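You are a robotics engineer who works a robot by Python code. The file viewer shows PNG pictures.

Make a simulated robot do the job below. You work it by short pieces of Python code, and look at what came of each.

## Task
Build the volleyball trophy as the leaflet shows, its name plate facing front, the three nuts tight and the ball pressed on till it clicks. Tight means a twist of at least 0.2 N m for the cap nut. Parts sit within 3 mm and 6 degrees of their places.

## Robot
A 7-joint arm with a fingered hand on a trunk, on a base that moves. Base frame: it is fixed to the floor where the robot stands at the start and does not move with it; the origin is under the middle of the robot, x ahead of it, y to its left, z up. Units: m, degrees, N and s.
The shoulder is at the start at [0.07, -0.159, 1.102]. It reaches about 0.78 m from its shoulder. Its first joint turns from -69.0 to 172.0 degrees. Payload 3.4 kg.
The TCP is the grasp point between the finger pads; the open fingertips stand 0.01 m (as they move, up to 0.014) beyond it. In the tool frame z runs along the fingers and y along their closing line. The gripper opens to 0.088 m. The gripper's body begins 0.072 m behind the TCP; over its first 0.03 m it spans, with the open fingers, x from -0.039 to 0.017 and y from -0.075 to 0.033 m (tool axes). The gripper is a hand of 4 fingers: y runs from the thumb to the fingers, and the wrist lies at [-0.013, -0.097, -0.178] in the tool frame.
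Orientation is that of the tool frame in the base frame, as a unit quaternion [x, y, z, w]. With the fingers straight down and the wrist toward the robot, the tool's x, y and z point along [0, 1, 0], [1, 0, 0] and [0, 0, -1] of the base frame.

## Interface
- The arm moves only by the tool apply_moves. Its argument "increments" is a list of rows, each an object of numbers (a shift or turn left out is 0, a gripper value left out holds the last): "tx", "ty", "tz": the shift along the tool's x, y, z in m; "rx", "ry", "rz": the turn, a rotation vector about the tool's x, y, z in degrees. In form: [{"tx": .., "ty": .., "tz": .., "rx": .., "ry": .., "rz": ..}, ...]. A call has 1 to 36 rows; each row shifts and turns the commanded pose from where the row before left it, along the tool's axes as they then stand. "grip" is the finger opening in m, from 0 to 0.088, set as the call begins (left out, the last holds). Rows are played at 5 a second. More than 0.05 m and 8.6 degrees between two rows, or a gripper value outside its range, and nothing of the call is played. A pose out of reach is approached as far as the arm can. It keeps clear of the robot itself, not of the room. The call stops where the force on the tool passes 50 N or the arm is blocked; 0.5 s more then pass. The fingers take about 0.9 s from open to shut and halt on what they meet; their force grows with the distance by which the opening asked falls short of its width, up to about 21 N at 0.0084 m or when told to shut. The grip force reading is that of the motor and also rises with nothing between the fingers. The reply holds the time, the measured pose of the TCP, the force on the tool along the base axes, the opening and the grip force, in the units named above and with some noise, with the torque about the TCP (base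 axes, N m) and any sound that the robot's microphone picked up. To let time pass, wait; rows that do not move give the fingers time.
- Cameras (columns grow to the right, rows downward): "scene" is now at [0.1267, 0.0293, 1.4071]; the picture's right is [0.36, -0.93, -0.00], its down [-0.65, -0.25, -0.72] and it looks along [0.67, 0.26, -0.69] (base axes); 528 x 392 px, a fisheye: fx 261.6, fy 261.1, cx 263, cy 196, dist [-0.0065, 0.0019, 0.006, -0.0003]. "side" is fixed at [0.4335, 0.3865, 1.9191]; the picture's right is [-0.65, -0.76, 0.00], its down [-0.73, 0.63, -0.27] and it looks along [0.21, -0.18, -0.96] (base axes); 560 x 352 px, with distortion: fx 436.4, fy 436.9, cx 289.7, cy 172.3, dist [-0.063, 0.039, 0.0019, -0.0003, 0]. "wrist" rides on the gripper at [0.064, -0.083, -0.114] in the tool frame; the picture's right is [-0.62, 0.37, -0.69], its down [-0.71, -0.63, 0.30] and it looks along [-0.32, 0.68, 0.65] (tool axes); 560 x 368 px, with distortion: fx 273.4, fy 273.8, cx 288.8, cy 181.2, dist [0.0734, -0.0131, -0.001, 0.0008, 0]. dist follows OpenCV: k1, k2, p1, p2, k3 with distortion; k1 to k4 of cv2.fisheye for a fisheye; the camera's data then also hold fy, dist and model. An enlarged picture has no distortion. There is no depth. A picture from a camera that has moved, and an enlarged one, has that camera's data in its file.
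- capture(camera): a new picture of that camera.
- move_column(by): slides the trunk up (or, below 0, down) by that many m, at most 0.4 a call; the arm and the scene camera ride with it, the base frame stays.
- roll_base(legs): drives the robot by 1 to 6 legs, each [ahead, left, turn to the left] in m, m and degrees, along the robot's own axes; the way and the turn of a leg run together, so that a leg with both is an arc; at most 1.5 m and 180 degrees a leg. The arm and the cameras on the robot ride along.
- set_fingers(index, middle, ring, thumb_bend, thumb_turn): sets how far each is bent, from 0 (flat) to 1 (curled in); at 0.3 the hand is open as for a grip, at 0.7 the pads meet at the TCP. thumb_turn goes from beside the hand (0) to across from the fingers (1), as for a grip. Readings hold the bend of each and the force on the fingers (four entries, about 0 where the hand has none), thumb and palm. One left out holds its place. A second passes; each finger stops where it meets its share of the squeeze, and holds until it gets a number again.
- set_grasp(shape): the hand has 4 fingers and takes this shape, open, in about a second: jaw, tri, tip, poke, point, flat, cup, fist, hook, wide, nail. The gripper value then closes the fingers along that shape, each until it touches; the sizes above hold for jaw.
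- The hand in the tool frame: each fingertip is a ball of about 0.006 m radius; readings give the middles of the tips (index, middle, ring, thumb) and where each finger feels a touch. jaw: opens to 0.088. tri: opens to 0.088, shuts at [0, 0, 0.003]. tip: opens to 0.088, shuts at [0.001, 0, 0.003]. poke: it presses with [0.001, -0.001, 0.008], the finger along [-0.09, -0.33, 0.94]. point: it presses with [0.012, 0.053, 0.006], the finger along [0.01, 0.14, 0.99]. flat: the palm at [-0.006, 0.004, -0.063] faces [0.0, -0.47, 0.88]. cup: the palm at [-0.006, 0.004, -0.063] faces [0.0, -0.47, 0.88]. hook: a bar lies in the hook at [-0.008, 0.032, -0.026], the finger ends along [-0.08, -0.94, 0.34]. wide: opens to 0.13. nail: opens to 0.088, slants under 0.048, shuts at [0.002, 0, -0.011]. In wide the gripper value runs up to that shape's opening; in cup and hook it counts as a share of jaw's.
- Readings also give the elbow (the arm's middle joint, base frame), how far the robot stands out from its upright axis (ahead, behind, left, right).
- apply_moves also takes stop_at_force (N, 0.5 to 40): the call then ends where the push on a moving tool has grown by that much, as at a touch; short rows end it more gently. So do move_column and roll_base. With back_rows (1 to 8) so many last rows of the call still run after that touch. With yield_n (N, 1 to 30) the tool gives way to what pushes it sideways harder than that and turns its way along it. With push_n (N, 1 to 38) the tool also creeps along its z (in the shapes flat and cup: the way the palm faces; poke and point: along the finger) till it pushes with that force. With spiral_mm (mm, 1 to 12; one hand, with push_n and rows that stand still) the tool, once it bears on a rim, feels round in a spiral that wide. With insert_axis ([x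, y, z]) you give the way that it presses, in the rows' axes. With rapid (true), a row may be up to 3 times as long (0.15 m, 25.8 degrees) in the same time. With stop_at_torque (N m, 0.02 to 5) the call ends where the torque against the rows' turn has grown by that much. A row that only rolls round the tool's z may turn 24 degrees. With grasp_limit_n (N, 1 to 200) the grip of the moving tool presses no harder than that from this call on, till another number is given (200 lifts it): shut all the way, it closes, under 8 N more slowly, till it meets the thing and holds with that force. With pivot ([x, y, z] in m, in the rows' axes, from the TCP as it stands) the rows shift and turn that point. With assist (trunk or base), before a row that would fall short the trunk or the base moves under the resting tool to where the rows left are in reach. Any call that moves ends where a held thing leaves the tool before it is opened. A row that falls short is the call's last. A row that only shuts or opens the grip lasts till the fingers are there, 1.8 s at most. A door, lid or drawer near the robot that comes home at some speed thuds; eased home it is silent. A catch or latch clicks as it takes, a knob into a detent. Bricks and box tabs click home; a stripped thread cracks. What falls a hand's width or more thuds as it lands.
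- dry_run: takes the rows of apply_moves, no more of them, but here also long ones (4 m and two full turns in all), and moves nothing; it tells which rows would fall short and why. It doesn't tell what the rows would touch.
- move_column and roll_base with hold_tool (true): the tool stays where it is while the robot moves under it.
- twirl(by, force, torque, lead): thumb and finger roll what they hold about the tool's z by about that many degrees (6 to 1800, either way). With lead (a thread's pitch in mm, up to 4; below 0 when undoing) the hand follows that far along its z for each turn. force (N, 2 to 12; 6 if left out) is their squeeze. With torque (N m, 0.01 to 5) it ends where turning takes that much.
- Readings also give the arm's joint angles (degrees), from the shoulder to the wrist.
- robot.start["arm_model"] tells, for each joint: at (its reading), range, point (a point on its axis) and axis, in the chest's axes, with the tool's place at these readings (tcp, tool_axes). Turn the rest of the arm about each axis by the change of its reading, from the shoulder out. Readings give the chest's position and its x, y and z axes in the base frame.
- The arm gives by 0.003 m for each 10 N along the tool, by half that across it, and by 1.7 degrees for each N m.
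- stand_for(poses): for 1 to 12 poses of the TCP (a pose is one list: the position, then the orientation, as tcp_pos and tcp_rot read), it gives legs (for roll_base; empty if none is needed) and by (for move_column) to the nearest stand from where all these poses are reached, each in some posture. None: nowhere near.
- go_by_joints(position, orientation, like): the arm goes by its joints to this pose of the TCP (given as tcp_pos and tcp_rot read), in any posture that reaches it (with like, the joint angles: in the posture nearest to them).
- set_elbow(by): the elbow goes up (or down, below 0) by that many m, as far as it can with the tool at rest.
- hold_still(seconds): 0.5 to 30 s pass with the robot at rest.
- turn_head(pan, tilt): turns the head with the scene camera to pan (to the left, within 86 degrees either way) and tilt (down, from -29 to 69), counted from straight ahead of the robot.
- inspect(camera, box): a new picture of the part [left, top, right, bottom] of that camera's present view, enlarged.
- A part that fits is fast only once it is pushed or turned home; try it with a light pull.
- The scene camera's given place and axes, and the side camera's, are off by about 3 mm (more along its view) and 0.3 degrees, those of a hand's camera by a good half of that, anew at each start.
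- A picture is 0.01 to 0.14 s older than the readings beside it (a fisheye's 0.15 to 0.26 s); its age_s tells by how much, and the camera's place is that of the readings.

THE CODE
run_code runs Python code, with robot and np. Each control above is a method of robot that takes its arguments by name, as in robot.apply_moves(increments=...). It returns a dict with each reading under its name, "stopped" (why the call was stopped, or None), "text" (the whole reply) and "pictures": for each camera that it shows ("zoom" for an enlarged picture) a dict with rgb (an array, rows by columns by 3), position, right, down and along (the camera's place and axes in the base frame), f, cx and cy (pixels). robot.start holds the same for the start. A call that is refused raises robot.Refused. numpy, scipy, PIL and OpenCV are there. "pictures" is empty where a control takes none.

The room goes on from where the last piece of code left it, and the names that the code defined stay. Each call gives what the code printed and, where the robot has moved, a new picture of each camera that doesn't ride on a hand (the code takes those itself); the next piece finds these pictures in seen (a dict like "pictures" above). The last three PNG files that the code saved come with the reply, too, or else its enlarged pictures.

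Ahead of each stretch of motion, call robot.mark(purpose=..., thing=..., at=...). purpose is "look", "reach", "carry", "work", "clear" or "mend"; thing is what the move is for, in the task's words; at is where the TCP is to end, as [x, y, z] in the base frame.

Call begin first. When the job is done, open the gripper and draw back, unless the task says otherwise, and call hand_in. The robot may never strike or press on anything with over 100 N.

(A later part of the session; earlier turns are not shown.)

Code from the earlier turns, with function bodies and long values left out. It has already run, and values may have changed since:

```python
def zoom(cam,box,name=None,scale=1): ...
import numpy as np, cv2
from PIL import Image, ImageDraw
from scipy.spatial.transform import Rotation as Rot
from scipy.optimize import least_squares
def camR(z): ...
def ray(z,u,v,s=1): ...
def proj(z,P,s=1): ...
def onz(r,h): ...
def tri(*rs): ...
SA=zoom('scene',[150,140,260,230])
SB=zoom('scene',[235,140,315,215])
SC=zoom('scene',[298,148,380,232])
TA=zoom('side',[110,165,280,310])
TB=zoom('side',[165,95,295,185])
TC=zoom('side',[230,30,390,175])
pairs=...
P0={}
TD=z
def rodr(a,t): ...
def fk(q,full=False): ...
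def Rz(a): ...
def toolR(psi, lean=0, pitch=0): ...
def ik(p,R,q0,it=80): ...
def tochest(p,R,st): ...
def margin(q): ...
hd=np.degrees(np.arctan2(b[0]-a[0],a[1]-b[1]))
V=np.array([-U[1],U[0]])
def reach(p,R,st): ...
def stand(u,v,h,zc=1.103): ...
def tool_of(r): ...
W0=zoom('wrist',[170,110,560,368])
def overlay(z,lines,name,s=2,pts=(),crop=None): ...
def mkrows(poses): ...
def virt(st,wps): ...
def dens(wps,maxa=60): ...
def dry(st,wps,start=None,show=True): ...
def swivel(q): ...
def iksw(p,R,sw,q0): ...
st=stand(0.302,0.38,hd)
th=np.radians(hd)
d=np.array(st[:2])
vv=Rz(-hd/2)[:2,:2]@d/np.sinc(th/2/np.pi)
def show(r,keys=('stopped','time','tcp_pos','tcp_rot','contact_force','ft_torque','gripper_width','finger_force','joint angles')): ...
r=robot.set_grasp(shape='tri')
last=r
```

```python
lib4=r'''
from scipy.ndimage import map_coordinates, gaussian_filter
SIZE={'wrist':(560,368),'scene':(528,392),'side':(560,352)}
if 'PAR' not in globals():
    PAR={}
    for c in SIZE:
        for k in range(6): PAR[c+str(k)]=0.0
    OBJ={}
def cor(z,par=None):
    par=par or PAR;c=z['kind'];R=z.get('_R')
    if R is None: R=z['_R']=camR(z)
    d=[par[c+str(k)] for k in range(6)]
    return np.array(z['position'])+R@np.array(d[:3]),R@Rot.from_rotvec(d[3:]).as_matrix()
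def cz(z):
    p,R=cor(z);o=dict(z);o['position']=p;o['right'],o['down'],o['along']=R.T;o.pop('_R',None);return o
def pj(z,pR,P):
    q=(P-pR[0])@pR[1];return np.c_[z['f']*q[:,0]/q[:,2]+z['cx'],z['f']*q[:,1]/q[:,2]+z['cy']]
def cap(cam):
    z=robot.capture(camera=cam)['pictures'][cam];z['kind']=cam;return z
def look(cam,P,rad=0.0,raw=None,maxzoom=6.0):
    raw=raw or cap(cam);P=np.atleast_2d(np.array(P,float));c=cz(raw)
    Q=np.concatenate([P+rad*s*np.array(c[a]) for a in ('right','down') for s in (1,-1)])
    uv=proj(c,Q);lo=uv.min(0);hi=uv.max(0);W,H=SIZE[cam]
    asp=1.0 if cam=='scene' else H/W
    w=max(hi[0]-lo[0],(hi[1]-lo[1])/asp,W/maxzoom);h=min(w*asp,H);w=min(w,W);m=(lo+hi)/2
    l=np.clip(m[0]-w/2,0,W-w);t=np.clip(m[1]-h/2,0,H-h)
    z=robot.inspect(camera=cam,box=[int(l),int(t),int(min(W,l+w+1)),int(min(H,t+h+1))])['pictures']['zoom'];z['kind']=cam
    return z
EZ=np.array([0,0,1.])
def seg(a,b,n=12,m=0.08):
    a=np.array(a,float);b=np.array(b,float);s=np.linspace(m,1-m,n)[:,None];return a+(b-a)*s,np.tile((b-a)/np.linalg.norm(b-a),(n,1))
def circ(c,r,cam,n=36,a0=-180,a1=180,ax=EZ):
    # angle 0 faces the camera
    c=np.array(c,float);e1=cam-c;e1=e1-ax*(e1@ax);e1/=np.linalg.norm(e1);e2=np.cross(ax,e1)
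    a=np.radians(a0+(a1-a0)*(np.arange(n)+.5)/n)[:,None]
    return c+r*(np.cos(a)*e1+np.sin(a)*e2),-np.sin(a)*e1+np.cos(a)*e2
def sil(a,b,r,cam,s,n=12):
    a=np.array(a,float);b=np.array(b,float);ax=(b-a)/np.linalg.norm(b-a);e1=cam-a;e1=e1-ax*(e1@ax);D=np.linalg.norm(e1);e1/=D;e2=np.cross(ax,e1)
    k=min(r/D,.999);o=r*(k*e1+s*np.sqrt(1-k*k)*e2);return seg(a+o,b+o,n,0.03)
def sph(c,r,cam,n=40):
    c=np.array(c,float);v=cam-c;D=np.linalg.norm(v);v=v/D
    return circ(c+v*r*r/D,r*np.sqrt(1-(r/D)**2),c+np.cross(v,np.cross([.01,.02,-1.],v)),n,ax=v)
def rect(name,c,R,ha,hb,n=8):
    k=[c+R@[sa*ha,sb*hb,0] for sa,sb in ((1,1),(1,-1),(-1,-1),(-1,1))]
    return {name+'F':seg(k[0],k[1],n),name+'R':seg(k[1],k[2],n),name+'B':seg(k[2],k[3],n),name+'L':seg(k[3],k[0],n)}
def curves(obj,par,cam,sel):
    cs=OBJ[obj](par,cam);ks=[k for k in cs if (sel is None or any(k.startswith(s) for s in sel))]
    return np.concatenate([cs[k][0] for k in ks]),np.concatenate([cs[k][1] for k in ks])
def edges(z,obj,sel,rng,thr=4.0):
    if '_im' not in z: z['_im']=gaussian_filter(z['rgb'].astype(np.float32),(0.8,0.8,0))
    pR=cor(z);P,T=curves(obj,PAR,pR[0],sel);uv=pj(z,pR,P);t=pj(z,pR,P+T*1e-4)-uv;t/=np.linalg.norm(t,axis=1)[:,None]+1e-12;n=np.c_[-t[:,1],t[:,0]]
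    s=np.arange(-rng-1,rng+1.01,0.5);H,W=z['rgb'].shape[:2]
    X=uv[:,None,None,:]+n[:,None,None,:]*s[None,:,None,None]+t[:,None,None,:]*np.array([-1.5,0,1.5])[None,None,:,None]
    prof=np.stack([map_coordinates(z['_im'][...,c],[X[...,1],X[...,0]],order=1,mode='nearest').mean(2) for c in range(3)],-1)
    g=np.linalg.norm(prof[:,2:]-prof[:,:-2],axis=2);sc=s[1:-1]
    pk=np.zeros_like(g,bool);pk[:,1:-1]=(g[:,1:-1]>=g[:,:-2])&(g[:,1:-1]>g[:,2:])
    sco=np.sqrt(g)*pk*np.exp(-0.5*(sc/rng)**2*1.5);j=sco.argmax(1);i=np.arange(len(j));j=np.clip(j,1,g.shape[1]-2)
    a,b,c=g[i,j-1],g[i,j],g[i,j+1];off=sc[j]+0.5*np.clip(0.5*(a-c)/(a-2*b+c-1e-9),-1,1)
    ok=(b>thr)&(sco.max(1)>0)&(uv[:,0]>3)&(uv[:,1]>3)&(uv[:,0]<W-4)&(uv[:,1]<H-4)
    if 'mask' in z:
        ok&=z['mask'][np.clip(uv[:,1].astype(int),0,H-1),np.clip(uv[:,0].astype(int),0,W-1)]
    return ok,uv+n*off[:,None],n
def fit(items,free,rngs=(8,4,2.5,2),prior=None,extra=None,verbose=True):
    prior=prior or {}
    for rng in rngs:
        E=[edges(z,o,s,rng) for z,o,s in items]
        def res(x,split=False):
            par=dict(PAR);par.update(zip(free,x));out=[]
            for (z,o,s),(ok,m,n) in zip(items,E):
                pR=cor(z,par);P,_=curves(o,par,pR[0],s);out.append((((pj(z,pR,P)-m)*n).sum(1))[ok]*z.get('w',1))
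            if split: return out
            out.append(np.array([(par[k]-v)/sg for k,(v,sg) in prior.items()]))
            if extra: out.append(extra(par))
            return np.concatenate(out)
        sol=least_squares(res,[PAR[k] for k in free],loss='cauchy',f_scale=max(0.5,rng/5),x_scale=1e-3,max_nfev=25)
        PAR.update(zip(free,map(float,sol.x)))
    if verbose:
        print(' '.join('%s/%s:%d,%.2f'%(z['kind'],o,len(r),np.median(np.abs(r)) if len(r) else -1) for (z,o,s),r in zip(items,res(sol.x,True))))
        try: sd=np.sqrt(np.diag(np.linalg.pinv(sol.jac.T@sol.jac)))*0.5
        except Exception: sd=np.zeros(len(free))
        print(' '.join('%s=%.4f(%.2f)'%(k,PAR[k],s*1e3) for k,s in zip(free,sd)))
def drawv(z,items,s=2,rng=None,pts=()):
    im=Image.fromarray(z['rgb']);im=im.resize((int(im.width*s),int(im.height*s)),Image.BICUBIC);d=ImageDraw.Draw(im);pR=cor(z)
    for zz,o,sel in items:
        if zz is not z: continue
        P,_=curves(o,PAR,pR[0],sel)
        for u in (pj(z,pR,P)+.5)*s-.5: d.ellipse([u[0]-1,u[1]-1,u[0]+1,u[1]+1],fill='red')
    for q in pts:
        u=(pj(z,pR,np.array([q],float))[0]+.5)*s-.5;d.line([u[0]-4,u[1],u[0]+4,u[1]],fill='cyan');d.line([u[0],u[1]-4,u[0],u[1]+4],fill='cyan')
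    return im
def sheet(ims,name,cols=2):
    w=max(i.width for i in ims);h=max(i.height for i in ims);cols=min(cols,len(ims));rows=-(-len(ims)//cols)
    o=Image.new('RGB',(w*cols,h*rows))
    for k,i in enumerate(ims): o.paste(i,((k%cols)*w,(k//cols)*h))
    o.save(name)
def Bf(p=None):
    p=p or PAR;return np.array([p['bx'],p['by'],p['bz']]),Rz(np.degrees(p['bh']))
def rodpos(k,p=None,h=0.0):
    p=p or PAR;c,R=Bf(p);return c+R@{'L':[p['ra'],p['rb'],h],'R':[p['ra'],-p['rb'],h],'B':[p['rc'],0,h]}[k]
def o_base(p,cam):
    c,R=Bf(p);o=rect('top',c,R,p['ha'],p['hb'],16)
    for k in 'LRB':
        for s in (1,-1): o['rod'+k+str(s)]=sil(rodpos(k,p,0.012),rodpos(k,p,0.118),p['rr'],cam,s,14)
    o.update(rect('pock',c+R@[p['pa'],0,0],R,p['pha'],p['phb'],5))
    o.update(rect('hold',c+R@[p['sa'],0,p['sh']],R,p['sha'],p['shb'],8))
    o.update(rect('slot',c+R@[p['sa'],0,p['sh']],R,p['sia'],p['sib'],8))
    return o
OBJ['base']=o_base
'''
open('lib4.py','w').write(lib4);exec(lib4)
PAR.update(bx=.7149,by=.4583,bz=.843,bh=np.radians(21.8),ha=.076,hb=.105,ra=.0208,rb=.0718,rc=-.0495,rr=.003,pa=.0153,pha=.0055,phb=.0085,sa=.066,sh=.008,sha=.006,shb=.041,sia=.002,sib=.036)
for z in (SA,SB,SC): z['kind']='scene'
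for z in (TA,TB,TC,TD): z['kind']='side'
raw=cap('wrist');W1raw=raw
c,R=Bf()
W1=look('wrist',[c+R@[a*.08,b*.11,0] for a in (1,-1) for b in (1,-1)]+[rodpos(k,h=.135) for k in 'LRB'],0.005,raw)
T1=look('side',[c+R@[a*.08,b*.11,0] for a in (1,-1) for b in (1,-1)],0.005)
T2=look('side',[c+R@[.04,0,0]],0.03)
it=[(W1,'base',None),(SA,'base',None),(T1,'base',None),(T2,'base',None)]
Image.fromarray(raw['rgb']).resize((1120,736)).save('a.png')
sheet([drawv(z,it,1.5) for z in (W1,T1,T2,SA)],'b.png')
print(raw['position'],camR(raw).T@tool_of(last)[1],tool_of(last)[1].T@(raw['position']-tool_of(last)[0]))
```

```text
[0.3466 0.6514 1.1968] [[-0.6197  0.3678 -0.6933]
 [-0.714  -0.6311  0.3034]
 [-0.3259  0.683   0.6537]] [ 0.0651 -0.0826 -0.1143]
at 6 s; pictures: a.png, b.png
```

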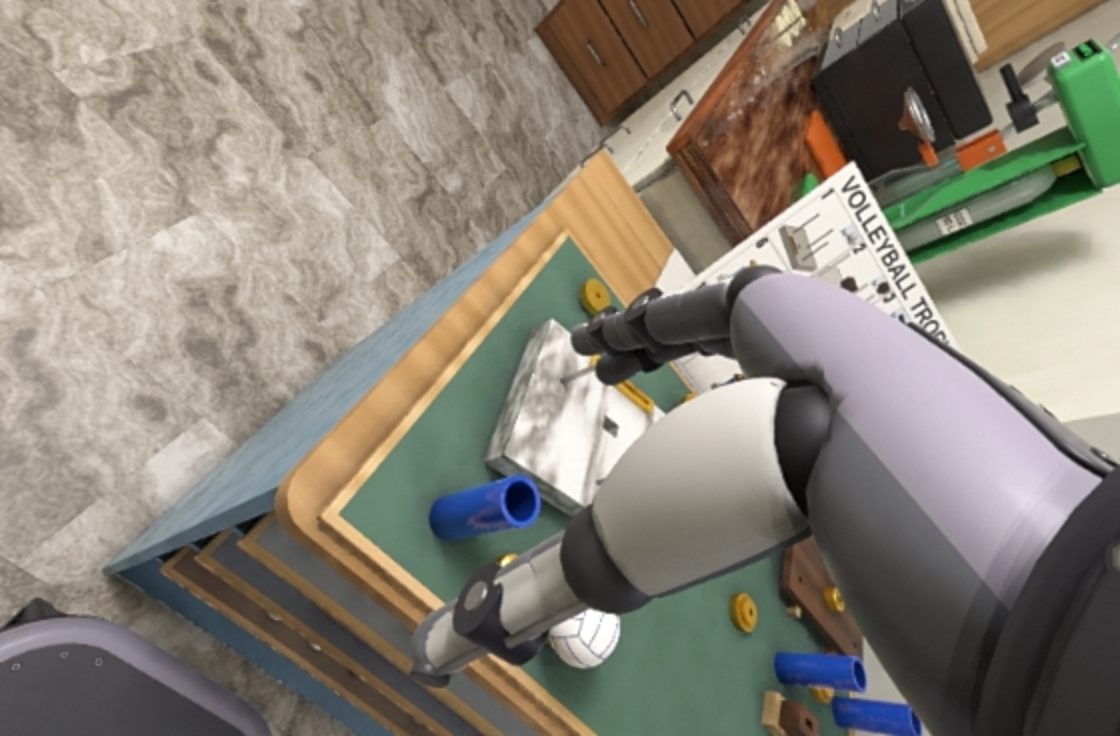

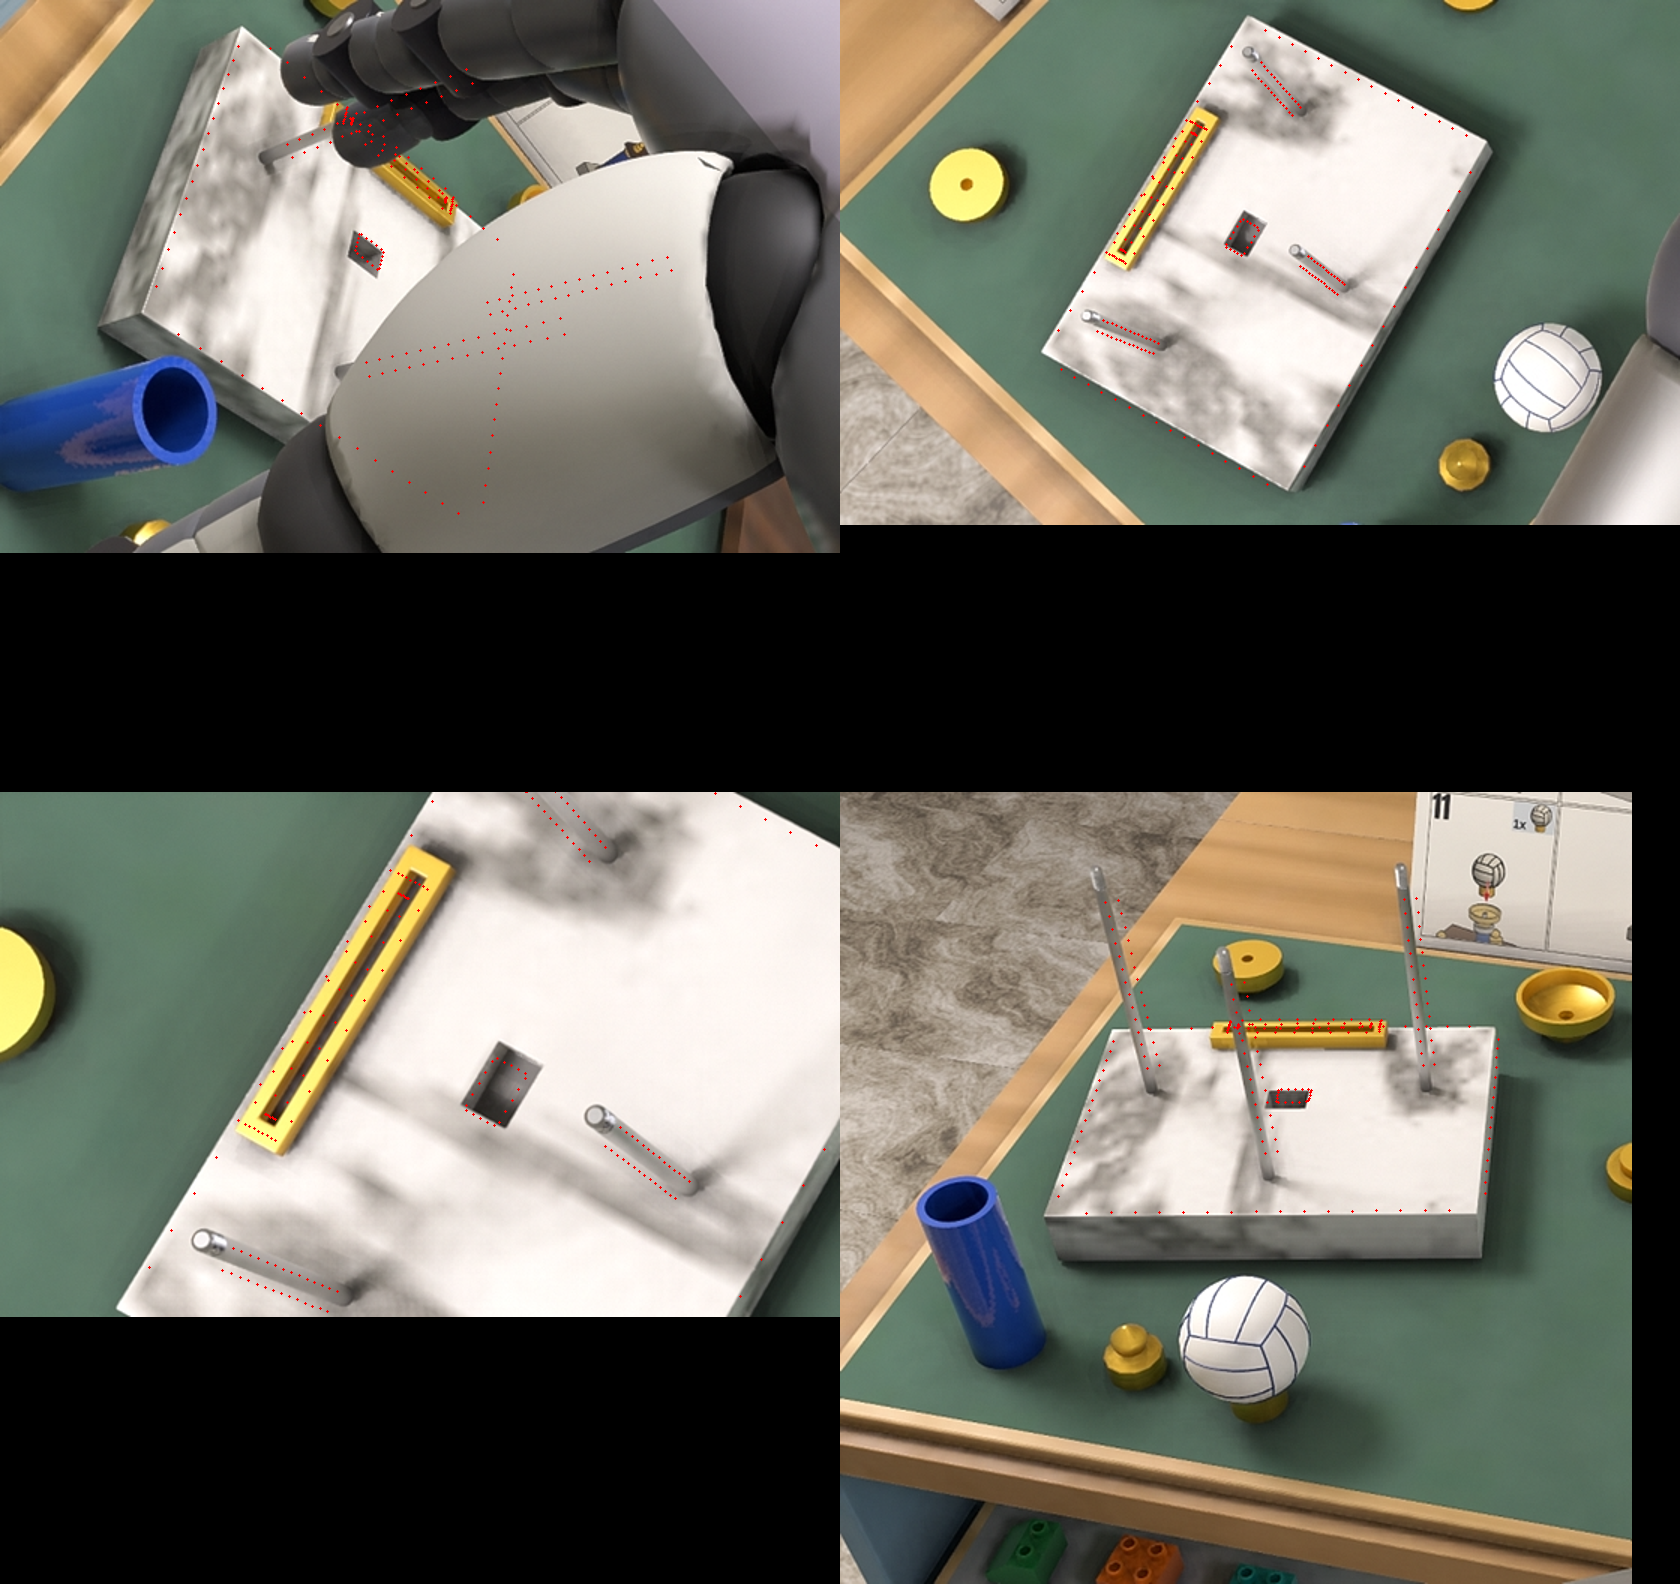

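```python
OBS=[]
for k,(a,u,v,b,u2,v2) in pairs.items():
    if k in('startip','ball','cuphole') or k.endswith('_bot'): continue
    OBS+= [(k,a,(u+.5)/2-.5,(v+.5)/2-.5),(k,b,(u2+.5)/2-.5,(v2+.5)/2-.5)]
for k,u,v in [('c1',240,27),('c4',143,313),('tubeL',176,409)]:
    OBS.append((k,W1,(u+.5)/1.5-.5,(v+.5)/1.5-.5))
W0['kind']='wrist'
for k,u,v in [('washer',404,106),('tube3',576,62),('plinth',428,34)]:
    OBS.append((k,W0,(u+.5)/2-.5,(v+.5)/2-.5))
PRI={}
for c,sp,sr in (('wrist',.0017,.003),('scene',.003,.005),('side',.003,.005)):
    for k in range(6): PRI[c+str(k)]=(0.0,(sp*(1.5 if k==2 else 1)) if k<3 else sr)
CAMP=list(PRI)
def bundle():
    names=sorted({o[0] for o in OBS})
    def res(x):
        par=dict(PAR);par.update(zip(CAMP,x[:18]));X=dict(zip(names,x[18:].reshape(-1,3)));out=[]
        for k,z,u,v in OBS: out+=list((pj(z,cor(z,par),X[k][None])[0]-[u,v])/0.6)
        out+=[par[k]/s for k,(m,s) in PRI.items()]
        return np.array(out)
    s=least_squares(res,np.r_[[PAR[k] for k in CAMP],np.concatenate([P0[k] for k in names])],loss='soft_l1',x_scale=1e-3)
    PAR.update(zip(CAMP,map(float,s.x[:18])));P0.update(zip(names,s.x[18:].reshape(-1,3)))
    print(np.round(s.x[:18].reshape(3,6)*1e3,1),np.median(np.abs(s.fun)),np.abs(s.fun).max())
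bundle()
for k in ('c1','c2','c3','c4','c3b','rodL_top','rodR_top','rodB_top','plinth','tube2','foot1','foot2','foot3','capL','capM','dh1','dh2','dh3'): print(k,P0[k])
cc=np.mean([P0[k] for k in('c1','c2','c3','c4')],0)
PAR.update(bx=cc[0],by=cc[1],bz=cc[2],rr=.0035,pha=.0068,phb=.0098,sha=.0065,shb=.045,sia=.0025,sib=.039)
itB=[(SA,'base',None),(T1,'base',None),(T2,'base',['rod','pock','hold','slot']),(W1,'base',['topL','pock'])]
BP='bx by bz bh ha hb ra rb rc rr pa pha phb sa sh sha shb sia sib'.split()
fit(itB,BP,rngs=(4,3,2))
sheet([drawv(z,itB,1.5) for z in (T2,SA)],'b.png')
```

```text
[[ 0.1 -0.1 -1.5 -1.   2.   1.3]
 [ 2.2 -2.4  6.9 -1.8 -1.3 -0.5]
 [ 0.9  2.   3.8 -2.3 -1.7 -0.4]] 0.24061144881538138 2.8875401094167805
c1 [0.7459 0.5844 0.8421]
c2 [0.8232 0.3898 0.8423]
c3 [0.6825 0.3337 0.842 ]
c4 [0.6048 0.5276 0.8423]
c3b [0.6823 0.3337 0.8131]
rodL_top [0.7072 0.5332 0.9742]
rodR_top [0.7598 0.4    0.9751]
rodB_top [0.6684 0.4411 0.9751]
plinth [0.707  0.0685 0.8512]
tube2 [0.7654 0.0737 0.9003]
foot1 [0.7684 0.28   0.8266]
foot2 [0.7594 0.1717 0.8264]
foot3 [ 0.8028 -0.0008  0.8262]
capL [0.8529 0.566  0.826 ]
capM [0.901  0.3098 0.8265]
dh1 [0.8632 0.1093 0.8367]
dh2 [0.943  0.0487 0.8367]
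dh3 [ 0.8845 -0.0333  0.8369]
scene/base:228,0.17 side/base:228,0.16 side/base:152,0.19 wrist/base:36,0.10
bx=0.7143(0.08) by=0.4593(0.04) bz=0.8425(0.09) bh=0.3762(0.42) ha=0.0765(0.07) hb=0.1048(0.05) ra=0.0207(0.25) rb=0.0719(0.06) rc=-0.0492(0.23) rr=0.0029(0.03) pa=0.0133(0.09) pha=0.0075(0.06) phb=0.0103(0.07) sa=0.0642(0.10) sh=0.0079(0.16) sha=0.0069(0.06) shb=0.0468(0.07) sia=0.0027(0.05) sib=0.0405(0.05)
at 6 s; pictures: b.png
```

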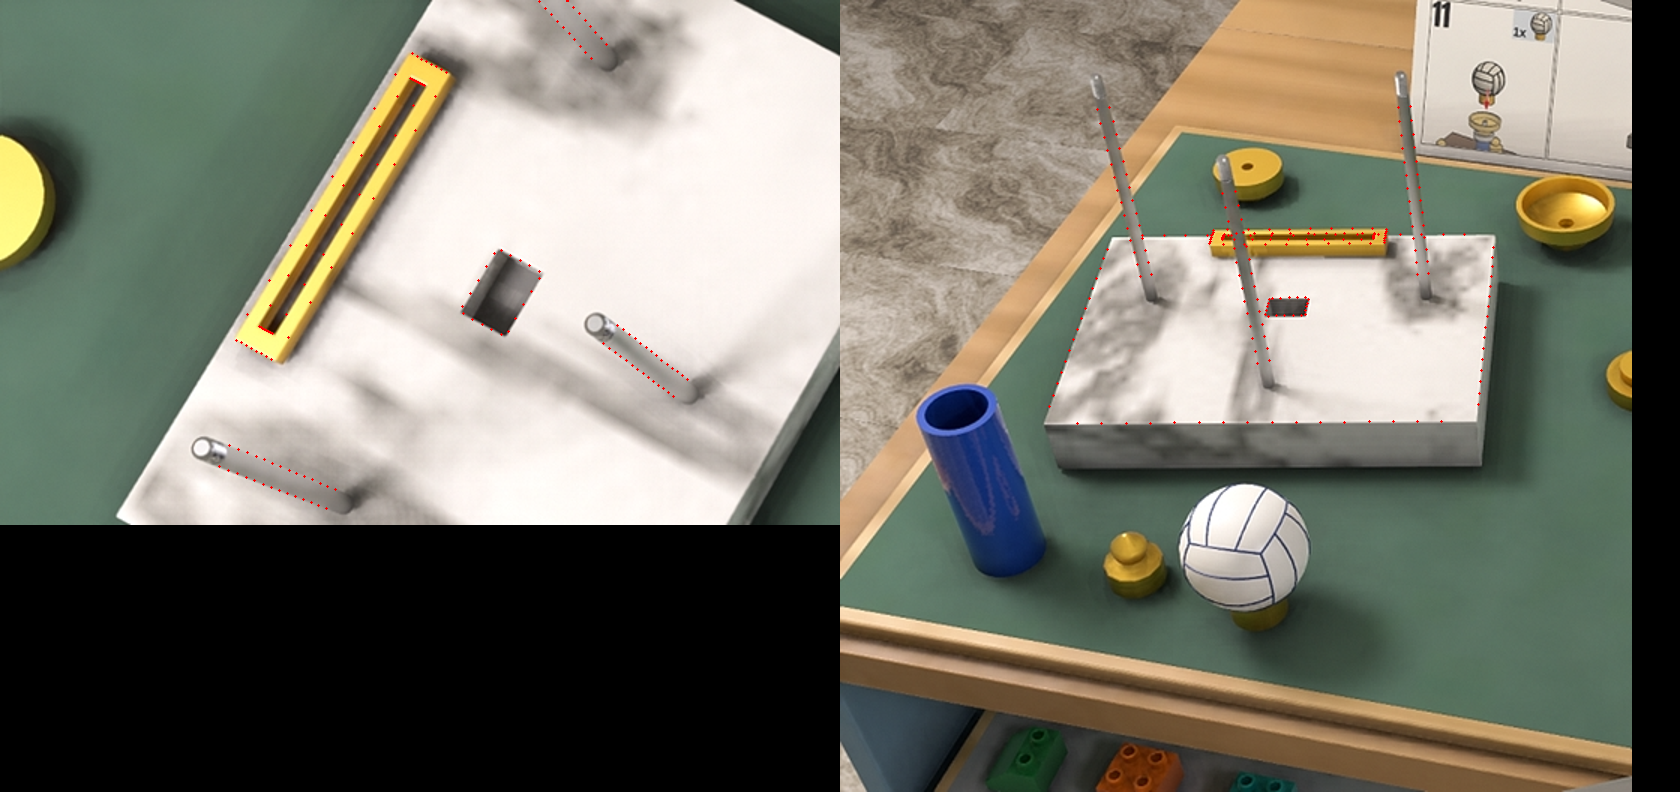

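```python
lib5=r'''
def opose(n,p=None):
    p=p or PAR
    return np.array([p[n+'x'],p[n+'y'],p[n+'z']+p['mz']]),Rot.from_rotvec([p[n+'a'],p[n+'b'],0]).as_matrix()@Rz(np.degrees(p[n+'h']))
def setpose(n,c,R=None):
    PAR[n+'x'],PAR[n+'y'],PAR[n+'z']=float(c[0]),float(c[1]),float(c[2]-PAR['mz'])
    if R is not None:
        ax=R[:,2];w=np.cross(EZ,ax);s=np.linalg.norm(w);w=w/(s+1e-12)*np.arctan2(s,ax[2]);Rr=Rot.from_rotvec(w).as_matrix().T@R
        PAR[n+'a'],PAR[n+'b'],PAR[n+'h']=float(w[0]),float(w[1]),float(np.arctan2(Rr[1,0],Rr[0,0]))
def shp_foot(p,cam,c,R):
    a=R[:,2];return dict(top=circ(c+a*p['f_t'],p['f_s'],cam,36,ax=a),hole=circ(c+a*p['f_t'],p['f_o'],cam,16,ax=a),fl=circ(c+a*p['f_h'],p['f_r'],cam,36,-130,130,a),bot=circ(c,p['f_r'],cam,20,-80,80,a))
def shp_cap(p,cam,c,R):
    a=R[:,2];return dict(top=circ(c+a*p['f_t'],p['f_r'],cam,48,ax=a),hole=circ(c+a*p['f_t'],p['f_o'],cam,16,ax=a),bot=circ(c+a*(p['f_t']-p['f_h']),p['f_r'],cam,20,-80,80,a))
def cyl(c,a,r,ri,h,cam):
    return dict(top=circ(c+a*h,r,cam,40,ax=a),hole=circ(c+a*h,ri,cam,28,ax=a),bot=circ(c,r,cam,20,-80,80,a),s1=sil(c,c+a*h,r,cam,1,int(4+h*200)),s2=sil(c,c+a*h,r,cam,-1,int(4+h*200)))
def shp_tube(p,cam,c,R): return cyl(c,R[:,2],p['t_r'],p['t_i'],p['t_h'],cam)
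def shp_spacer(p,cam,c,R): return cyl(c,R[:,2],p['s_r'],p['s_i'],p['s_h'],cam)
def shp_washer(p,cam,c,R): return cyl(c,R[:,2],p['w_r'],p['w_i'],p['w_h'],cam)
def shp_nut(p,cam,c,R):
    a=R[:,2];return dict(top=circ(c+a*p['n_h'],p['n_r'],cam,30,-120,120,a),bot=circ(c,p['n_r'],cam,24,-80,80,a),s1=sil(c,c+a*p['n_h'],p['n_r'],cam,1,5),s2=sil(c,c+a*p['n_h'],p['n_r'],cam,-1,5))
def shp_cup(p,cam,c,R):
    a=R[:,2];return dict(top=circ(c+a*p['u_h'],p['u_r'],cam,48,ax=a),inner=circ(c+a*p['u_h'],p['u_i'],cam,40,ax=a),bot=circ(c+a*p['u_b'],p['u_r'],cam,20,-75,75,a),hole=circ(c+a*p['u_d'],p['u_o'],cam,16,ax=a))
def shp_ball(p,cam,c,R):
    a=R[:,2];return dict(sph=sph(c+a*p['v_h'],p['v_r'],cam),bot=circ(c,p['v_s'],cam,20,-75,75,a))
def box(n,c,R,ha,hb,z0,z1,cam,k=8):
    o=rect(n+'top',c+R[:,2]*z1,R,ha,hb,k);lo=rect(n+'bot',c+R[:,2]*z0,R,ha,hb,k);l=R.T@(cam-c)
    vis={'F':l[0]>ha,'B':l[0]<-ha,'L':l[1]>hb,'R':l[1]<-hb}
    for f in vis:
        if vis[f]: o[n+'bot'+f]=lo[n+'bot'+f]
    for f,g,sa,sb in (('F','L',1,1),('F','R',1,-1),('B','L',-1,1),('B','R',-1,-1)):
        if vis[f] or vis[g]: o[n+'v'+f+g]=seg(c+R@[sa*ha,sb*hb,z0],c+R@[sa*ha,sb*hb,z1],6,.15)
    return o
def shp_plinth(p,cam,c,R):
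    o=box('',c,R,p['p_a'],p['p_b'],0,p['p_h'],cam);o.update(rect('slot',c+R[:,2]*p['p_h'],R,p['p_sa'],p['p_sb'],5));return o
def shp_plate(p,cam,c,R): return box('',c,R,p['l_a'],p['l_b'],0,p['l_h'],cam,12)
def deckhole(k,p=None,h=None):
    p=p or PAR;c,R=opose('deck',p);return c+R@({'L':[p['d_ra'],p['rb'],0],'R':[p['d_ra'],-p['rb'],0],'B':[p['d_ra']-p['ra']+p['rc'],0,0]}[k]+np.array([0,0,p['d_h'] if h is None else h]))
def shp_deck(p,cam,c,R):
    a=R[:,2];o=box('',c+R[:,0]*p['d_c'],R,p['d_a'],p['d_b'],0,p['d_h'],cam,16)
    for k in 'LRB': o['hole'+k]=circ(deckhole(k,p),p['d_o'],cam,14,ax=a)
    t=c+a*p['d_h'];o['boss']=circ(t+a*p['d_bh'],p['d_br'],cam,28,-150,150,a);o['bossb']=circ(t,p['d_br'],cam,16,-75,75,a)
    for s in (1,-1): o['rod'+str(s)]=sil(t+a*(p['d_bh']+.012),t+a*.072,p['d_rr'],cam,s,12)
    return o
def addobj(n,shape,x,y,z=0.0,h=0.0):
    PAR.update({n+'x':float(x),n+'y':float(y),n+'z':float(z),n+'a':0.0,n+'b':0.0,n+'h':float(np.radians(h))})
    OBJ[n]=lambda p,cam,n=n,shape=shape: globals()['shp_'+shape](p,cam,*opose(n,p))
def pos(n): return opose(n)[0]
'''
open('lib5.py','w').write(lib5);exec(lib5)
PAR.update(mz=.8125,f_t=.014,f_s=.0115,f_o=.0035,f_h=.008,f_r=.018,t_r=.015,t_i=.012,t_h=.088,s_r=.011,s_i=.0045,s_h=.03,w_r=.016,w_i=.0045,w_h=.008,n_h=.011,n_r=.0125,u_h=.024,u_r=.0255,u_i=.0225,u_b=.016,u_d=.008,u_o=.004,v_h=.039,v_r=.0225,v_s=.01,p_a=.013,p_b=.017,p_h=.021,p_sa=.0035,p_sb=.007,l_a=.002,l_b=.04,l_h=.02,d_c=-.013,d_a=.057,d_b=.095,d_h=.01,d_ra=.02,d_o=.0035,d_bh=.012,d_br=.0125,d_rr=.004)
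for n in ('foot1','foot2','foot3'): addobj(n,'foot',*P0[n][:2])
for n in ('capL','capM'): addobj(n,'cap',*P0[n][:2])
for n in ('tubeL','tube2','tube3'): addobj(n,'tube',*P0[n][:2])
for n in ('nut2','nut3'): addobj(n,'nut',*P0[n][:2])
addobj('washer','washer',*P0['washer'][:2])
addobj('capR','cap',*onz(ray(cz(TD),459,6,2),.8265)[:2]);addobj('spacer','spacer',*onz(ray(cz(TD),596,93,2),.8425)[:2])
addobj('nut1','nut',*onz(ray(cz(TA),762,511,2),.838)[:2])
addobj('cup','cup',*tri(ray(cz(SB),201,282,2),ray(cz(TB),219,485,2))[0][:2]);addobj('ball','ball',*tri(ray(cz(SA),540,730,2),ray(cz(TA),852,421,2))[0][:2])
addobj('plinth','plinth',*P0['plinth'][:2],z=.8512-.021-.8125,h=8.8)
a=onz(ray(cz(TD),450,555,2),.845);b=onz(ray(cz(TD),610,370,2),.845);addobj('plate','plate',*((a+b)/2)[:2],z=.0125,h=188.8)
addobj('deck','deck',*P0['deckrod'][:2],z=.0143,h=188.8)
TV={n:look('side',pos(n)+[0,0,.02],0.01) for n in OBJ if n not in('base','deck')}
TV['deck']=look('side',pos('deck'),0.11)
SV={**{n:SA for n in('capL','tubeL','nut1','ball')},**{n:SB for n in('foot1','foot2','capM','nut2','nut3','cup')},**{n:SC for n in('foot3','tube2','tube3','plinth','deck','washer')}}
IT={n:[(TV[n],n,None)]+([(SV[n],n,None)] if n in SV else []) for n in TV}
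def xy(*ns): return [n+k for n in ns for k in 'xy']
def grp(ns,dims,rngs=(5,3,2),**k): fit(sum([IT[n] for n in ns],[]),xy(*ns)+dims,rngs,**k)
grp(['foot1','foot2','foot3','capL','capM','capR'],['mz','f_t','f_s','f_o','f_h','f_r'])
grp(['tubeL','tube2','tube3'],['t_r','t_i','t_h'])
grp(['nut1','nut2','nut3'],['n_h','n_r'])
grp(['cup'],['u_h','u_r','u_i','u_b','u_d','u_o'])
grp(['ball'],['v_h','v_r','v_s'])
grp(['washer'],['w_r','w_i','w_h']);grp(['spacer'],['s_r','s_i','s_h'])
grp(['plinth'],['plinthz','plinthh','p_a','p_b','p_h','p_sa','p_sb'])
grp(['deck'],['deckz','deckh','d_c','d_a','d_b','d_h','d_ra','d_o','d_bh','d_br','d_rr'])
al=sum(IT.values(),[])
sheet([drawv(z,al,1.5) for z in (SB,SC)],'b.png')
sheet([drawv(TV[z],al,1) for z in ('deck','plate','spacer','plinth')],'a.png')
```

```text
side/foot1:108,0.07 scene/foot1:106,0.12 side/foot2:108,0.13 scene/foot2:105,0.19 side/foot3:108,0.16 scene/foot3:104,0.42 side/capL:84,0.07 scene/capL:83,0.23 side/capM:84,0.08 scene/capM:84,0.16 side/capR:84,0.06
foot1x=0.7682(0.04) foot1y=0.2801(0.03) foot2x=0.7593(0.04) foot2y=0.1718(0.03) foot3x=0.8020(0.04) foot3y=-0.0006(0.03) capLx=0.8525(0.04) capLy=0.5656(0.04) capMx=0.9009(0.04) capMy=0.3097(0.03) capRx=0.7259(0.04) capRy=-0.0738(0.04) mz=0.8206(0.07) f_t=0.0060(0.07) f_s=0.0130(0.02) f_o=0.0034(0.02) f_h=-0.0000(0.06) f_r=0.0200(0.01)
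side/tubeL:60,0.62 scene/tubeL:74,0.80 side/tube2:72,0.39 scene/tube2:59,0.40 side/tube3:58,0.53 scene/tube3:46,1.24
tubeLx=0.5498(0.09) tubeLy=0.5194(0.11) tube2x=0.7654(0.08) tube2y=0.0752(0.05) tube3x=0.8088(0.12) tube3y=-0.0577(0.10) t_r=0.0156(0.03) t_i=0.0115(0.09) t_h=0.0853(0.19)
side/nut1:53,0.44 scene/nut1:47,1.36 side/nut2:42,0.30 scene/nut2:42,1.21 side/nut3:63,0.24 scene/nut3:30,1.03
nut1x=0.5576(0.09) nut1y=0.4517(0.08) nut2x=0.8367(0.10) nut2y=0.2777(0.07) nut3x=0.8870(0.09) nut3y=0.1996(0.06) n_h=0.0119(0.16) n_r=0.0129(0.04)
side/cup:92,0.64 scene/cup:88,0.71
cupx=0.8756(0.10) cupy=0.3706(0.06) u_h=0.0238(0.15) u_r=0.0249(0.07) u_i=0.0240(0.09) u_b=0.0139(0.19) u_d=0.0061(0.22) u_o=0.0043(0.12)
side/ball:36,0.75 scene/ball:52,0.41
ballx=0.5605(0.11) bally=0.3890(0.09) v_h=0.0401(0.28) v_r=0.0219(0.07) v_s=0.0088(0.13)
side/washer:65,0.33 scene/washer:55,0.68
washerx=0.6630(0.07) washery=0.0346(0.07) w_r=0.0168(0.06) w_i=0.0034(0.10) w_h=0.0069(0.20)
Traceback (most recent call last):
  File "code18", line 74, in <module>
    grp(['washer'],['w_r','w_i','w_h']);grp(['spacer'],['s_r','s_i','s_h'])
                                        ~~~^^^^^^^^^^^^^^^^^^^^^^^^^^^^^^^^
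  File "code18", line 68, in grp
    def grp(ns,dims,rngs=(5,3,2),**k): fit(sum([IT[n] for n in ns],[]),xy(*ns)+dims,rngs,**k)
                                       ~~~^^^^^^^^^^^^^^^^^^^^^^^^^^^^^^^^^^^^^^^^^^^^^^^^^^^
ValueError: operands could not be broadcast together with shapes (104,2) (108,2)
at 6 s; pictures: 098_zoom.png, 100_zoom.png, 102_zoom.png
```

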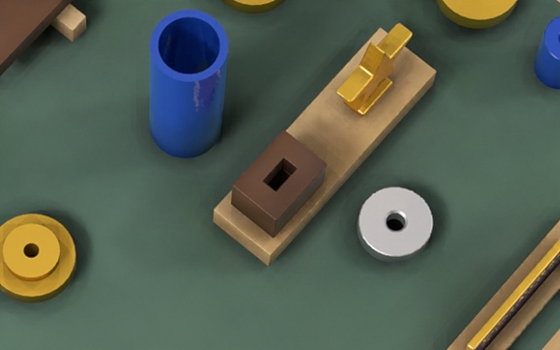

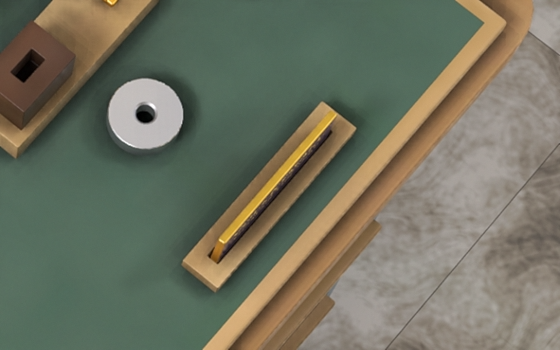

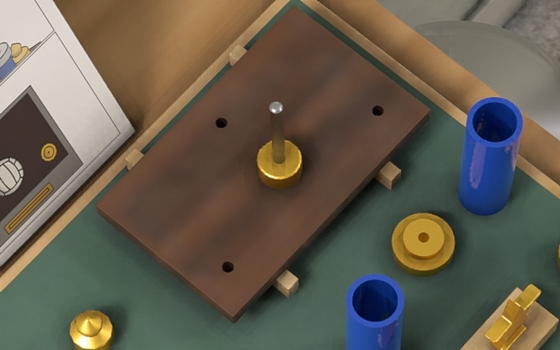

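```python
lib5=lib5.replace("int(4+h*200)","12");open('lib5.py','w').write(lib5);exec(lib5)
PAR.update(mz=.8116,f_t=.015,f_h=.009,t_r=.017,t_i=.0135,t_h=.0887,n_h=.012,n_r=.014,u_h=.025,u_r=.028,u_i=.025,u_b=.016,u_d=.008,v_r=.024,v_h=.04,v_s=.01,w_r=.017,w_i=.004,w_h=.009,s_r=.012,s_i=.005,s_h=.03,p_a=.014,p_b=.018,d_br=.014)
for n in ('tubeL','tube2','tube3','nut2','nut3','washer'): PAR[n+'x'],PAR[n+'y']=P0[n][:2]
grp(['foot1','foot2','foot3','capL','capM','capR'],['mz','f_t','f_s','f_o','f_h','f_r'])
grp(['tubeL','tube2','tube3'],['t_r','t_i','t_h'])
grp(['nut1','nut2','nut3'],['n_h','n_r'])
grp(['cup'],['u_h','u_r','u_i','u_b','u_d','u_o'])
grp(['ball'],['v_h','v_r','v_s'])
grp(['washer'],['w_r','w_i','w_h']);grp(['spacer'],['s_r','s_i','s_h'])
grp(['plinth'],['plinthz','plinthh','p_a','p_b','p_h','p_sa','p_sb'])
grp(['deck'],['deckz','deckh','d_c','d_a','d_b','d_h','d_ra','d_o','d_bh','d_br','d_rr'])
al=sum(IT.values(),[])
sheet([drawv(z,al,1.5) for z in (SB,SC)],'b.png')
sheet([drawv(TV[z],al,1) for z in ('deck','plate','spacer','plinth')],'a.png')
```

```text
side/foot1:103,0.09 scene/foot1:105,0.13 side/foot2:104,0.14 scene/foot2:105,0.18 side/foot3:105,0.18 scene/foot3:102,0.39 side/capL:81,0.08 scene/capL:80,0.26 side/capM:82,0.08 scene/capM:84,0.18 side/capR:83,0.06
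foot1x=0.7683(0.04) foot1y=0.2801(0.03) foot2x=0.7593(0.04) foot2y=0.1718(0.03) foot3x=0.8020(0.05) foot3y=-0.0006(0.04) capLx=0.8525(0.04) capLy=0.5656(0.04) capMx=0.9009(0.05) capMy=0.3097(0.04) capRx=0.7260(0.04) capRy=-0.0738(0.05) mz=0.8109(0.07) f_t=0.0157(0.08) f_s=0.0130(0.02) f_o=0.0034(0.02) f_h=0.0097(0.07) f_r=0.0200(0.01)
side/tubeL:109,0.15 scene/tubeL:110,0.35 side/tube2:110,0.21 scene/tube2:97,0.21 side/tube3:112,0.28 scene/tube3:111,0.45
tubeLx=0.5504(0.03) tubeLy=0.5182(0.03) tube2x=0.7649(0.05) tube2y=0.0738(0.03) tube3x=0.8061(0.05) tube3y=-0.0568(0.04) t_r=0.0169(0.02) t_i=0.0133(0.03) t_h=0.0899(0.06)
side/nut1:53,0.41 scene/nut1:64,0.30 side/nut2:64,0.24 scene/nut2:62,0.28 side/nut3:63,0.23 scene/nut3:61,0.18
nut1x=0.5576(0.07) nut1y=0.4517(0.07) nut2x=0.8360(0.07) nut2y=0.2777(0.04) nut3x=0.8911(0.07) nut3y=0.1979(0.04) n_h=0.0116(0.08) n_r=0.0131(0.03)
side/cup:118,0.12 scene/cup:122,0.19
cupx=0.8756(0.05) cupy=0.3706(0.03) u_h=0.0236(0.08) u_r=0.0279(0.03) u_i=0.0248(0.04) u_b=0.0146(0.17) u_d=0.0096(0.15) u_o=0.0043(0.06)
side/ball:40,0.49 scene/ball:47,0.32
ballx=0.5594(0.10) bally=0.3885(0.10) v_h=0.0415(0.33) v_r=0.0241(0.07) v_s=0.0120(0.12)
side/washer:104,0.23 scene/washer:77,0.22
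washerx=0.6633(0.05) washery=0.0343(0.05) w_r=0.0169(0.03) w_i=0.0044(0.05) w_h=0.0091(0.12)
side/spacer:111,0.26
spacerx=0.6729(0.06) spacery=-0.0794(0.09) s_r=0.0119(0.04) s_i=0.0046(0.09) s_h=0.0306(0.26)
side/plinth:85,0.22 scene/plinth:85,0.11
plinthx=0.7072(0.06) plinthy=0.0685(0.04) plinthz=0.0161(0.15) plinthh=0.1522(3.11) p_a=0.0128(0.05) p_b=0.0179(0.05) p_h=0.0236(0.16) p_sa=0.0039(0.07) p_sb=0.0073(0.06)
Traceback (most recent call last):
  File "code19", line 12, in <module>
    grp(['deck'],['deckz','deckh','d_c','d_a','d_b','d_h','d_ra','d_o','d_bh','d_br','d_rr'])
    ~~~^^^^^^^^^^^^^^^^^^^^^^^^^^^^^^^^^^^^^^^^^^^^^^^^^^^^^^^^^^^^^^^^^^^^^^^^^^^^^^^^^^^^^^
  File "code18", line 68, in grp
    def grp(ns,dims,rngs=(5,3,2),**k): fit(sum([IT[n] for n in ns],[]),xy(*ns)+dims,rngs,**k)
                                       ~~~^^^^^^^^^^^^^^^^^^^^^^^^^^^^^^^^^^^^^^^^^^^^^^^^^^^
ValueError: operands could not be broadcast together with shapes (202,2) (224,2)
at 6 s; pictures: none, as the robot has not moved
```

```python
lib5=lib5.replace("        if vis[f]: o[n+'bot'+f]=lo[n+'bot'+f]","        o[n+'bot'+f]=(lo[n+'bot'+f][0],lo[n+'bot'+f][1]*vis[f])")
lib5=lib5.replace("        if vis[f] or vis[g]: o[n+'v'+f+g]=seg(c+R@[sa*ha,sb*hb,z0],c+R@[sa*ha,sb*hb,z1],6,.15)","        q=seg(c+R@[sa*ha,sb*hb,z0],c+R@[sa*ha,sb*hb,z1],6,.15);o[n+'v'+f+g]=(q[0],q[1]*bool(vis[f] or vis[g]))")
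lib5+=r'''
def shp_star(p,cam,c,R):
    # origin: underside of the foot; x is across the thickness
    o=box('ft',c,R,p['r_fa'],p['r_fb'],0,p['r_fh'],cam,6);l=R.T@(cam-c);s=1 if l[0]>0 else -1
    V=[((p['r_o'] if k%2==0 else p['r_i'])*np.sin(k*np.pi/5),p['r_c']+(p['r_o'] if k%2==0 else p['r_i'])*np.cos(k*np.pi/5)) for k in range(11)]
    for k in range(10):
        (y0,z0),(y1,z1)=V[k],V[k+1]
        o['face%d'%k]=seg(c+R@[s*p['r_t'],y0,z0],c+R@[s*p['r_t'],y1,z1],6,.15)
        vis=(-(z1-z0)*(l[1]-y0)+(y1-y0)*(l[2]-z0))>0
        q=seg(c+R@[-s*p['r_t'],y0,z0],c+R@[-s*p['r_t'],y1,z1],6,.15);o['back%d'%k]=(q[0],q[1]*bool(vis))
    return o
'''
lib4=lib4.replace("ok=(b>thr)&","ok=(np.linalg.norm(T,axis=1)>.5)&(b>thr)&").replace("P,_=curves(o,PAR,pR[0],sel)\n","P,T=curves(o,PAR,pR[0],sel);P=P[np.linalg.norm(T,axis=1)>.5]\n")
open('lib5.py','w').write(lib5);open('lib4.py','w').write(lib4);exec(lib4);exec(lib5)
PAR.update(deckx=P0['deckrod'][0],decky=P0['deckrod'][1],deckz=.0158,deckh=np.radians(188.8),d_c=-.013,d_a=.057,d_b=.095,d_h=.01,d_ra=.02,d_o=.0035,d_bh=.012,d_br=.014,d_rr=.004,platez=.014)
grp(['deck'],['deckz','deckh','d_c','d_a','d_b','d_h','d_ra','d_o','d_bh','d_br','d_rr'])
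addobj('star','star',*(pos('plinth')[:2]-V*0.068),z=.0161,h=8.8);PAR.update(r_fa=.006,r_fb=.011,r_fh=.004,r_o=.024,r_i=.0105,r_c=.033,r_t=.004)
TV['star']=TV['plinth'];IT['star']=[(TV['star'],'star',None),(SC,'star',None)]
al=sum(IT.values(),[])
drawv(SC,al,2).crop((100,100,1000,950)).save('b.png')
sheet([drawv(TV[z],al,1.5) for z in ('plate','plinth')],'a.png')
```

```text
side/deck:214,0.13 scene/deck:217,0.17
deckx=0.8935(0.09) decky=0.0410(0.03) deckz=0.0144(0.14) deckh=3.2918(0.58) d_c=-0.0134(0.10) d_a=0.0583(0.05) d_b=0.0949(0.04) d_h=0.0115(0.14) d_ra=0.0201(0.11) d_o=0.0035(0.05) d_bh=0.0130(0.14) d_br=0.0139(0.05) d_rr=0.0039(0.06)
at 6 s; pictures: b.png, a.png
```

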